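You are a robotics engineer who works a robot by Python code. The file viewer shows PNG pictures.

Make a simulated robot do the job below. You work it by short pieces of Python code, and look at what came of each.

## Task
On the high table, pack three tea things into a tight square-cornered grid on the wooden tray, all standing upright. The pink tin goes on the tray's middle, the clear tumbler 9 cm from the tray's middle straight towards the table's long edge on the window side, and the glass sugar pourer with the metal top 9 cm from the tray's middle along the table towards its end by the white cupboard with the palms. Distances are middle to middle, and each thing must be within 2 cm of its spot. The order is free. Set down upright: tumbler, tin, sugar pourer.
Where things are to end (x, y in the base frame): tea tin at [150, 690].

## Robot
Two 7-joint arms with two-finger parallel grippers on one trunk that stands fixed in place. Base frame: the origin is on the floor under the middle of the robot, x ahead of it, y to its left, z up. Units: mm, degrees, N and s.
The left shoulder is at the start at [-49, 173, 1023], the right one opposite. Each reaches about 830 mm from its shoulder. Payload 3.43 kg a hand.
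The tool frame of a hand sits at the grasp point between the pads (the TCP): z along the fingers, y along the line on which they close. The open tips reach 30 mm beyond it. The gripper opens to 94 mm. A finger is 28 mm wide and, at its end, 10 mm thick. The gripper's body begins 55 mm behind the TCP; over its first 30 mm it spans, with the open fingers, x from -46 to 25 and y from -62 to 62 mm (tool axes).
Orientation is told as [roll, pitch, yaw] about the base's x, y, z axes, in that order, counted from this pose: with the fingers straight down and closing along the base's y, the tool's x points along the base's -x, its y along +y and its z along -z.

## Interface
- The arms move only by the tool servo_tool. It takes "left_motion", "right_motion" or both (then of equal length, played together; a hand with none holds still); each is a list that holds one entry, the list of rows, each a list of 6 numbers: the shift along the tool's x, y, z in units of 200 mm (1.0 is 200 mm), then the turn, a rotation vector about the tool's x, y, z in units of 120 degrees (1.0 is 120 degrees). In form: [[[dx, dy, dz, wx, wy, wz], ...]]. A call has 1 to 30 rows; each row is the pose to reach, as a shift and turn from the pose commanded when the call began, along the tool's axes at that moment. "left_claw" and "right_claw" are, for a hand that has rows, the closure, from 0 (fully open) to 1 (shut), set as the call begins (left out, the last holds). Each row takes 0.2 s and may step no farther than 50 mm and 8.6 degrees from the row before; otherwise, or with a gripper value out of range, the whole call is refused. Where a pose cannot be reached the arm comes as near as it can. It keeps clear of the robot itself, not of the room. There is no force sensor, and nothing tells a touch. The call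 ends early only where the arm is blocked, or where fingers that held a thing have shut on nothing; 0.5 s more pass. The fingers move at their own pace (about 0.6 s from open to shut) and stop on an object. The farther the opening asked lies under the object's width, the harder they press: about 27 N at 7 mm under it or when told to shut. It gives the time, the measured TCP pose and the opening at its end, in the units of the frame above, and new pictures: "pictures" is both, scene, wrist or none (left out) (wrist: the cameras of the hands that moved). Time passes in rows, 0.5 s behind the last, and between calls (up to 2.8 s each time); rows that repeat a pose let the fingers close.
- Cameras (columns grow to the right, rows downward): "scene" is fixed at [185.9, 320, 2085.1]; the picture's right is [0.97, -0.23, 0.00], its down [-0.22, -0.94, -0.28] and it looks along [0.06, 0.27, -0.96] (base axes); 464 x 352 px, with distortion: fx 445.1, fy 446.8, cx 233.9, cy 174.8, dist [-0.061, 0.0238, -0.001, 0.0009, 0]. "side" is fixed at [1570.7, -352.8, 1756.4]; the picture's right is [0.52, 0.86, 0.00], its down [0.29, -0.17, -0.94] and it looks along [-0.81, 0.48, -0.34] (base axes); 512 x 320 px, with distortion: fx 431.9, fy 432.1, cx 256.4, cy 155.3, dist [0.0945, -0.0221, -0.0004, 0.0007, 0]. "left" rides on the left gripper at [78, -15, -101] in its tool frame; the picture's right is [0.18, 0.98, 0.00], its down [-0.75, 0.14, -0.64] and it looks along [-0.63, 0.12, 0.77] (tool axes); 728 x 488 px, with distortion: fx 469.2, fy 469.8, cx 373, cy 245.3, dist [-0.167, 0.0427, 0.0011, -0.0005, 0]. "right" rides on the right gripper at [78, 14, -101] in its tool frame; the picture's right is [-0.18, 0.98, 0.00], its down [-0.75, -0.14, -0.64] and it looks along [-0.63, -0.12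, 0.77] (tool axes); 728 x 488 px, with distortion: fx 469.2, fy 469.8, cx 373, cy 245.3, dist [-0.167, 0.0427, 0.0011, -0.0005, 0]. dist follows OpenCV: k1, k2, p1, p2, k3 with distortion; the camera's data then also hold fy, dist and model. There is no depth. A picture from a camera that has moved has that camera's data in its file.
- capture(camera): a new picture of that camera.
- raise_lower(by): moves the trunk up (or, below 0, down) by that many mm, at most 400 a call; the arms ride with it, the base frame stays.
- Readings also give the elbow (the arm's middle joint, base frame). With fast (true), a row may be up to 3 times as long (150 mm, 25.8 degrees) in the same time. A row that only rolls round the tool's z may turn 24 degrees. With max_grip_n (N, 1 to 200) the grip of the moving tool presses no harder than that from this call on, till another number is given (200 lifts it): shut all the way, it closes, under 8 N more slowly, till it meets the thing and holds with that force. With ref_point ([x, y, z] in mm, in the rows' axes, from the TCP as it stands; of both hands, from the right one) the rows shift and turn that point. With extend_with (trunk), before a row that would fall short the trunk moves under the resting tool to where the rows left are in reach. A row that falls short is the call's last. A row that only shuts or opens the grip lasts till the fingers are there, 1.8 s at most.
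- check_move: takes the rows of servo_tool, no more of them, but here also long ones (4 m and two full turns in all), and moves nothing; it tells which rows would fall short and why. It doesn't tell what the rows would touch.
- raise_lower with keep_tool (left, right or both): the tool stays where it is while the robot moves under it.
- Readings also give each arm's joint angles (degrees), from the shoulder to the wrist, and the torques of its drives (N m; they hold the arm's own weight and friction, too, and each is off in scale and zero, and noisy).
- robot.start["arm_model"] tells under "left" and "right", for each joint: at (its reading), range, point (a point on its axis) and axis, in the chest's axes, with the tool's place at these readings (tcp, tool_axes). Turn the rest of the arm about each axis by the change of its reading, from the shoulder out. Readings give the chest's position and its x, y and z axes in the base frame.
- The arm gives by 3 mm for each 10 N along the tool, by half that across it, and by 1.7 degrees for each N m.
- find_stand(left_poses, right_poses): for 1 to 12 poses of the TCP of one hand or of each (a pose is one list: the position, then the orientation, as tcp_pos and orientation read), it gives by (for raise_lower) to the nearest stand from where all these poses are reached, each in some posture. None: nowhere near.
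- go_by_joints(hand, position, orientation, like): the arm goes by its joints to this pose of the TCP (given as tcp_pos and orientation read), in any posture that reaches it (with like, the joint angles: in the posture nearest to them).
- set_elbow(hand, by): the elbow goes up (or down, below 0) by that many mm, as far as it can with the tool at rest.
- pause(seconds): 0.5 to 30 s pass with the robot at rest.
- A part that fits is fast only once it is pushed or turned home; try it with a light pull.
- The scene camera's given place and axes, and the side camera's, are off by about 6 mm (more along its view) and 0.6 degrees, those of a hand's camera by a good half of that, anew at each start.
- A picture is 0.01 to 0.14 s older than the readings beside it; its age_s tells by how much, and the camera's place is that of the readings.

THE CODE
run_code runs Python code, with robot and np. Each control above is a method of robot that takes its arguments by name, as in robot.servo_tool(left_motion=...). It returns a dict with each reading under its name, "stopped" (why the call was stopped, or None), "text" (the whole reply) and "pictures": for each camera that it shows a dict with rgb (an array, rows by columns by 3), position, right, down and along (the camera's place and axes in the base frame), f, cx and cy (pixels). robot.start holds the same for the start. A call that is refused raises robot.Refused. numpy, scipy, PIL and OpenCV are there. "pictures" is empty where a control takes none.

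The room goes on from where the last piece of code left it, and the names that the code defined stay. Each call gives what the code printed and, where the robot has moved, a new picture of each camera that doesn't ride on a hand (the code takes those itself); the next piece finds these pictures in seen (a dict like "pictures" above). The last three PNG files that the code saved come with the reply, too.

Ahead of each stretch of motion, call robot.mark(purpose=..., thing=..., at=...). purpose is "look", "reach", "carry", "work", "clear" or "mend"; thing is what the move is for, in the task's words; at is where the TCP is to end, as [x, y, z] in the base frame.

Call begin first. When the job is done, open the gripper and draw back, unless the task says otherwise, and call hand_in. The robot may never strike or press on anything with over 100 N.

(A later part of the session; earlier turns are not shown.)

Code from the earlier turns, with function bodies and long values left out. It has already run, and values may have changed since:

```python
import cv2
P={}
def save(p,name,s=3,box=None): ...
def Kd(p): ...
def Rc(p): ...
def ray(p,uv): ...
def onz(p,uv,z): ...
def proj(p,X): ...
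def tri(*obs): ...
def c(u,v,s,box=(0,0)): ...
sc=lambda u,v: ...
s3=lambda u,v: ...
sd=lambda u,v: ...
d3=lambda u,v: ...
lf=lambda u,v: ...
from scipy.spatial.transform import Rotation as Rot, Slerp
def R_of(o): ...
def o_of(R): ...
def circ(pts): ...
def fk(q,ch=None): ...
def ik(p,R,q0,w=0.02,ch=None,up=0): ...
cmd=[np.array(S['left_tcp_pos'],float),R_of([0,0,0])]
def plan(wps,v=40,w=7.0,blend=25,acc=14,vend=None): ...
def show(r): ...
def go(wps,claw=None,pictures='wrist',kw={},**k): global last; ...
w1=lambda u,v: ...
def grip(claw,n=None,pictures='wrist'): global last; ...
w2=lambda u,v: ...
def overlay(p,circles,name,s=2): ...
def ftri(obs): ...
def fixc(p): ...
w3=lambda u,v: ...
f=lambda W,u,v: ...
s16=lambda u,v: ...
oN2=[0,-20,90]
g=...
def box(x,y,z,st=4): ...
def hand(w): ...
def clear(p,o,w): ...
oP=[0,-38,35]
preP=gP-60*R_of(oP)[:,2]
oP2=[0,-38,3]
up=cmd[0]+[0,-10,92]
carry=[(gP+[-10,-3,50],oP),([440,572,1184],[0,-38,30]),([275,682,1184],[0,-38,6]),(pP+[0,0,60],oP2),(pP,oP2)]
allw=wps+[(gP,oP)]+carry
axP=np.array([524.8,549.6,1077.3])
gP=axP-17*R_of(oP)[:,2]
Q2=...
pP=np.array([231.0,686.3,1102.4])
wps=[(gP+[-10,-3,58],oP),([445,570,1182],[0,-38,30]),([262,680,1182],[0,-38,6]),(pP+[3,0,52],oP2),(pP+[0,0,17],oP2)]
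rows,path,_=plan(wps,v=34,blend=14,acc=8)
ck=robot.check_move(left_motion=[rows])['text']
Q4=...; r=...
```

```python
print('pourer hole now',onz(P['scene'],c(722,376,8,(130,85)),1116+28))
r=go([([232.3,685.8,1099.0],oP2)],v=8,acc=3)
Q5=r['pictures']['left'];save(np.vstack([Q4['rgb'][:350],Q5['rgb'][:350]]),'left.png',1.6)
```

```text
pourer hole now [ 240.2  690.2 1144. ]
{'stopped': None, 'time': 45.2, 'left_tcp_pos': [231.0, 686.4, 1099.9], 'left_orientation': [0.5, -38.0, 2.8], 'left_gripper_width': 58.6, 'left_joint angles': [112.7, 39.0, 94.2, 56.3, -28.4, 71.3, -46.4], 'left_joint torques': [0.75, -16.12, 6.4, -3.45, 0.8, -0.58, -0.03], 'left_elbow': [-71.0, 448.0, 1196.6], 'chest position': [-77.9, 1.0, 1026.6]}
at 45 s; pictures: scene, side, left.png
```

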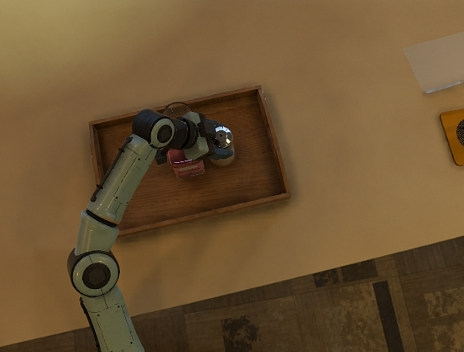

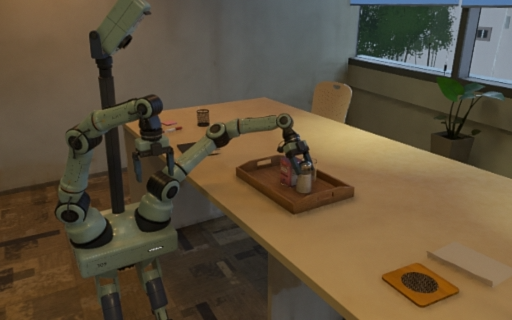

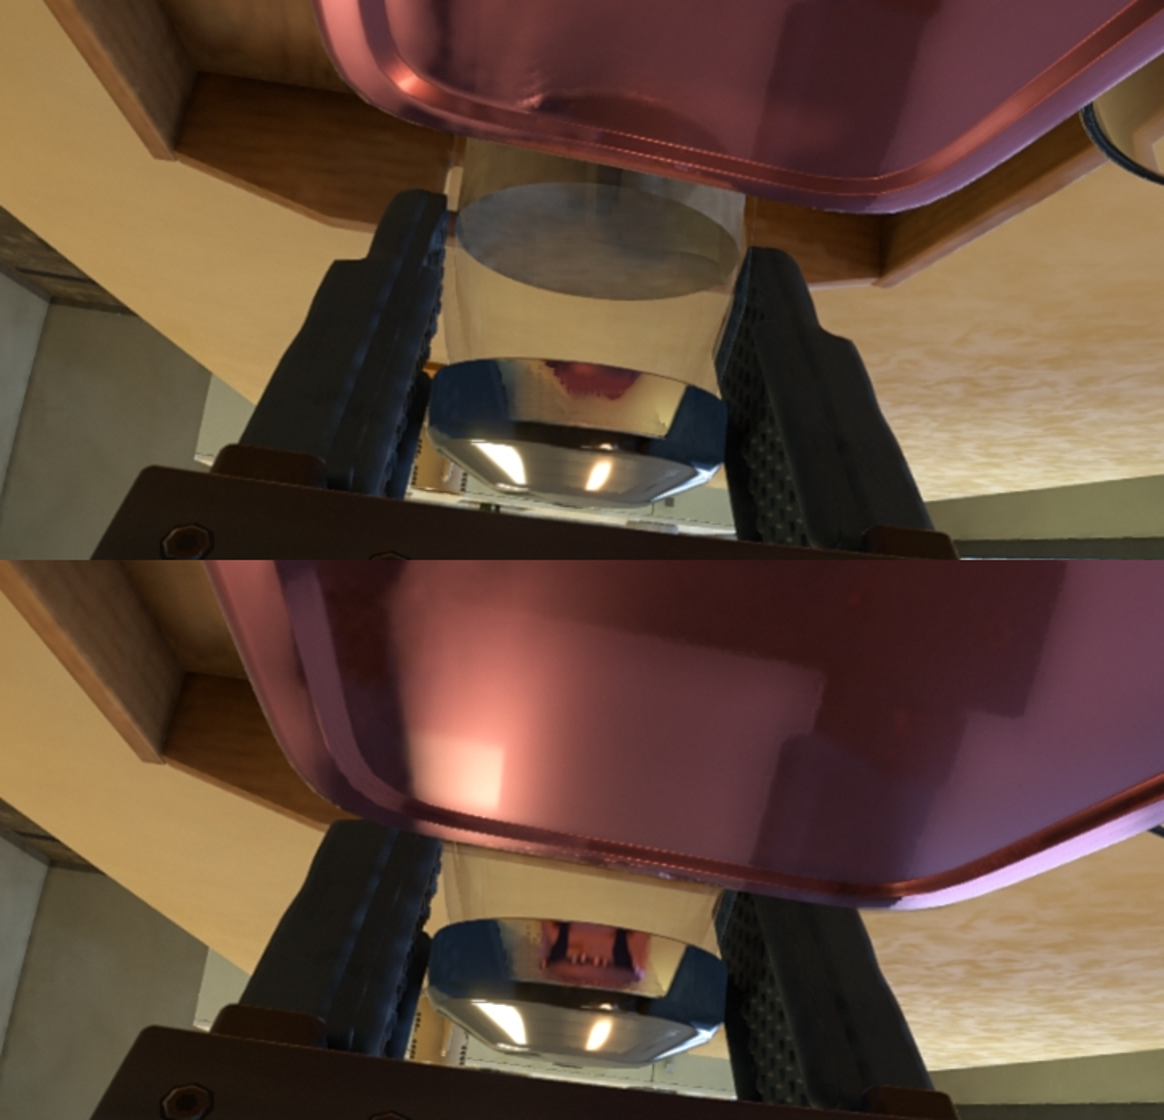

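```python
def Jz(q):
    q=np.array(q,float);return np.array([(fk(q+np.eye(7)[i]*.1)[0][2]-fk(q)[0][2])/np.radians(.1)/1000 for i in range(7)])
def grav(q,m=(1.5,1.2,1.0,1.2)):
    def U(q):
        p,R,pts=fk(q);return 9.81e-3*(m[0]*pts[3,2]+m[1]*(pts[3,2]+pts[5,2])/2+m[2]*pts[5,2]+m[3]*(p[2]-90*R[2,2]))
    q=np.array(q,float);return np.array([(U(q+np.eye(7)[i]*.1)-U(q))/np.radians(.1) for i in range(7)])
qa=[110.4,38.1,93.9,51.3,-28.6,75.3,-46.5];qb=last['left_joint angles']
with np.printoptions(precision=2):
    print(Jz(qb));print(grav(qa),grav(qb)-grav(qa))
    d=np.array(last['left_joint torques'])-[0.46,-17.7,6.46,-4.46,0.83,-0.8,-0.03]-.85*(grav(qb)-grav(qa));print(d,d/Jz(qb))
```

```text
[-0.04 -0.36  0.32 -0.23  0.09 -0.09 -0.  ]
[  0.69 -16.42   6.71  -4.75   0.58  -0.57  -0.  ] [ 0.05  0.46  0.42 -0.16 -0.01 -0.   -0.  ]
[ 0.25  1.19 -0.42  1.15 -0.02  0.22  0.  ] [-6.98 -3.3  -1.32 -5.06 -0.21 -2.55 -0.08]
at 45 s; pictures: none, as the robot has not moved
```

```python
end=[255,400,1250]
wps=[(cmd[0]+[-16,-1,85],oP2),(end,[0,-20,3])]
rows,path,_=plan(wps,v=42,blend=12,acc=11);print(path)
ck=robot.check_move(left_motion=[rows])['text'];print(ck)
if ck.startswith('every'):
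    robot.mark(purpose='clear',thing='glass sugar pourer',at=end)
    r=grip(0,pictures=None)
    if r['left_gripper_width']>85: r=go(wps,v=42,blend=12,acc=11,pictures=None)
    F=robot.capture(camera='scene')['pictures']['scene'];FS=robot.capture(camera='side')['pictures']['side']
    save(F,'scene_c.png',6,(80,75,300,250));save(FS,'side_c.png',8,(225,135,365,225))
```

```text
[[ 231.   685.7 1106. ]
 [ 227.8  685.5 1123. ]
 [ 222.7  685.2 1150.1]
 [ 217.8  678.6 1182.1]
 [ 222.   642.8 1193.7]
 [ 227.3  603.7 1202.8]
 [ 232.6  564.6 1211.8]
 [ 237.9  525.5 1220.9]
 [ 243.3  486.5 1230. ]
 [ 248.2  450.2 1238.4]
 [ 251.8  423.6 1244.5]
 [ 254.1  406.9 1248.4]
 [ 255.   400.  1250. ]]
every row is in reach
{'stopped': None, 'time': 45.9, 'left_tcp_pos': [231.4, 687.1, 1099.3], 'left_orientation': [0.0, -38.0, 3.2], 'left_gripper_width': 94.1, 'left_joint angles': [112.3, 39.1, 94.0, 56.1, -28.3, 71.4, -46.3], 'left_joint torques': [1.01, -15.62, 5.79, -3.32, 0.51, -0.51, -0.05], 'left_elbow': [-71.0, 444.8, 1193.3], 'chest position': [-77.9, 0.8, 1026.6]}
{'stopped': None, 'time': 49.0, 'left_tcp_pos': [254.9, 399.7, 1250.5], 'left_orientation': [0.2, -20.1, 3.3], 'left_gripper_width': 94.1, 'left_joint angles': [115.7, 28.4, 144.4, 77.6, -48.2, 102.2, 7.4], 'left_joint torques': [-1.02, -8.14, 4.59, -3.52, -0.04, -0.31, -0.06], 'left_elbow': [-56.6, 391.0, 1262.9], 'chest position': [-77.8, 0.8, 1026.7]}
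at 49 s; pictures: scene, side, scene_c.png, side_c.png
```

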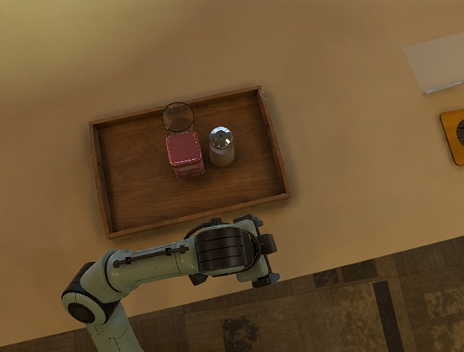

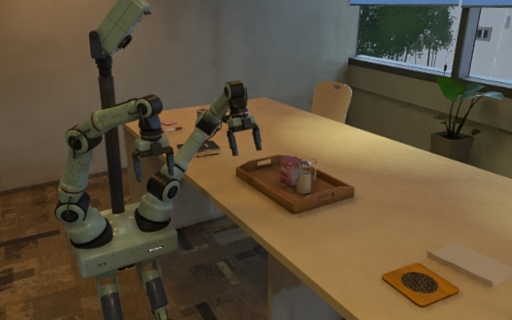

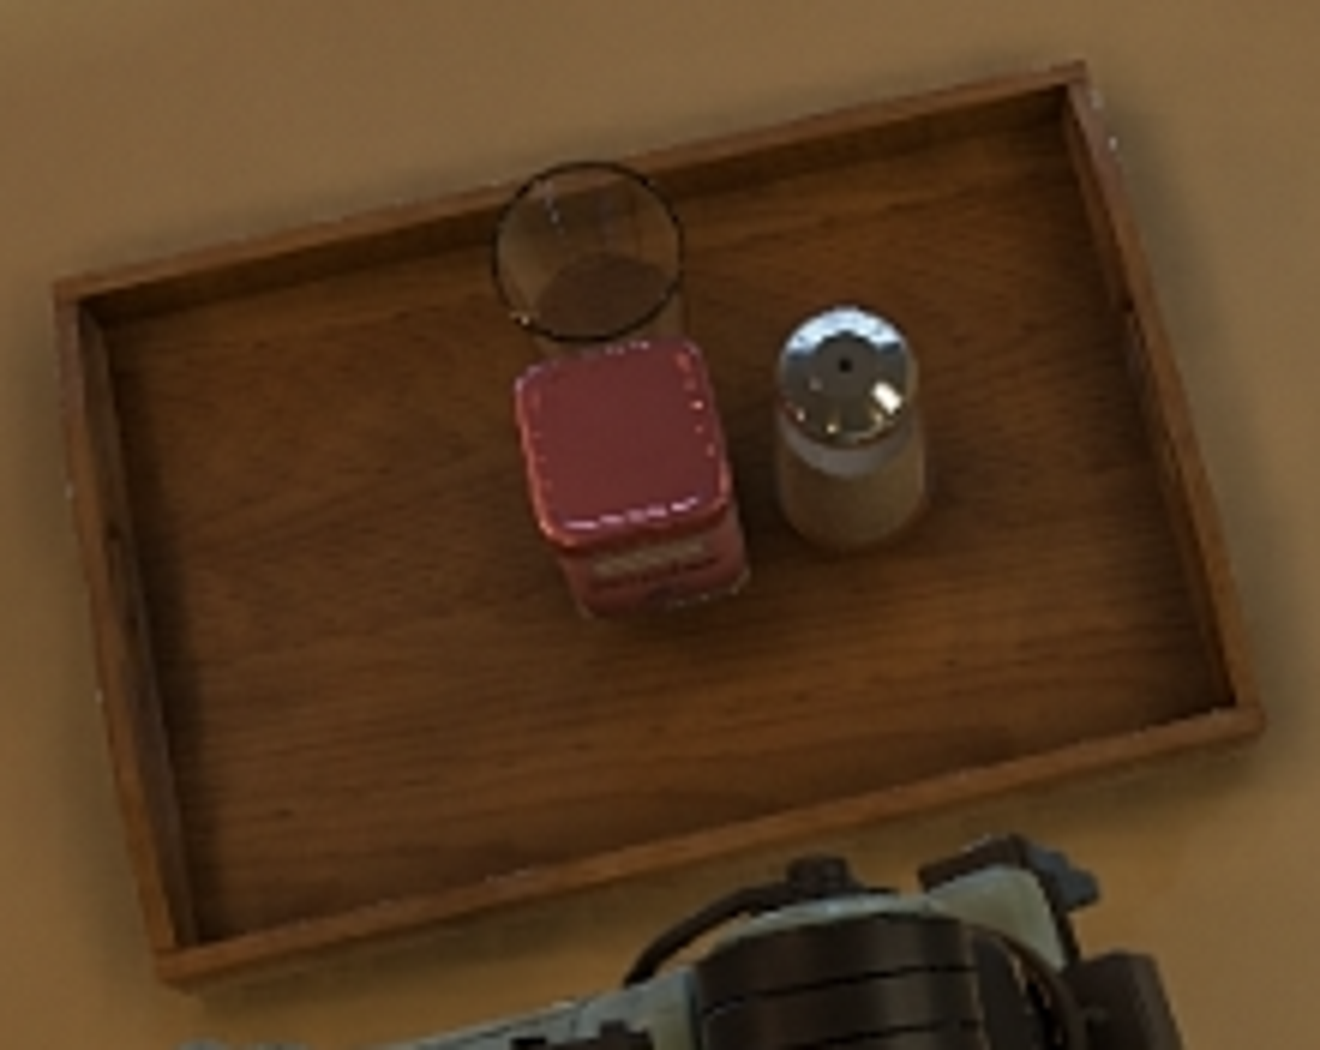

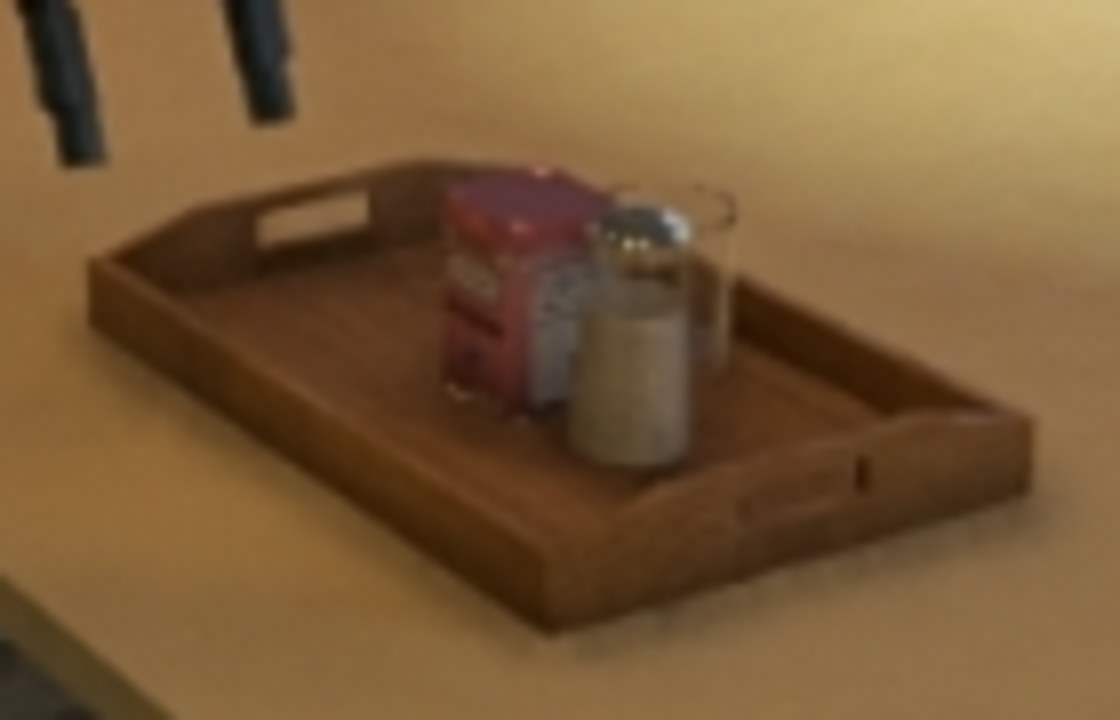

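```python
e=lambda u,v,z:onz(F,c(u,v,6,(80,75)),z)
M=np.mean([e(u,v,1027) for u,v in[(53,282),(1084,60),(1264,728),(158,982)]],0);print('tray',M)
for n,a in [('tin',(623,439,1105)),('tumbler',(588,251,1082)),('pourer',(845,364,1126))]:print(n,e(*a)[:2],(e(*a)-M)[:2])
```

```text
tray [ 150.2  687.3 1027. ]
tin [150.8 685.7] [ 0.5 -1.6]
tumbler [152.  776.8] [ 1.7 89.5]
pourer [240.6 688.1] [90.3  0.8]
at 49 s; pictures: none, as the robot has not moved
```

Request:
hand_in()

```text
Handed in.
```

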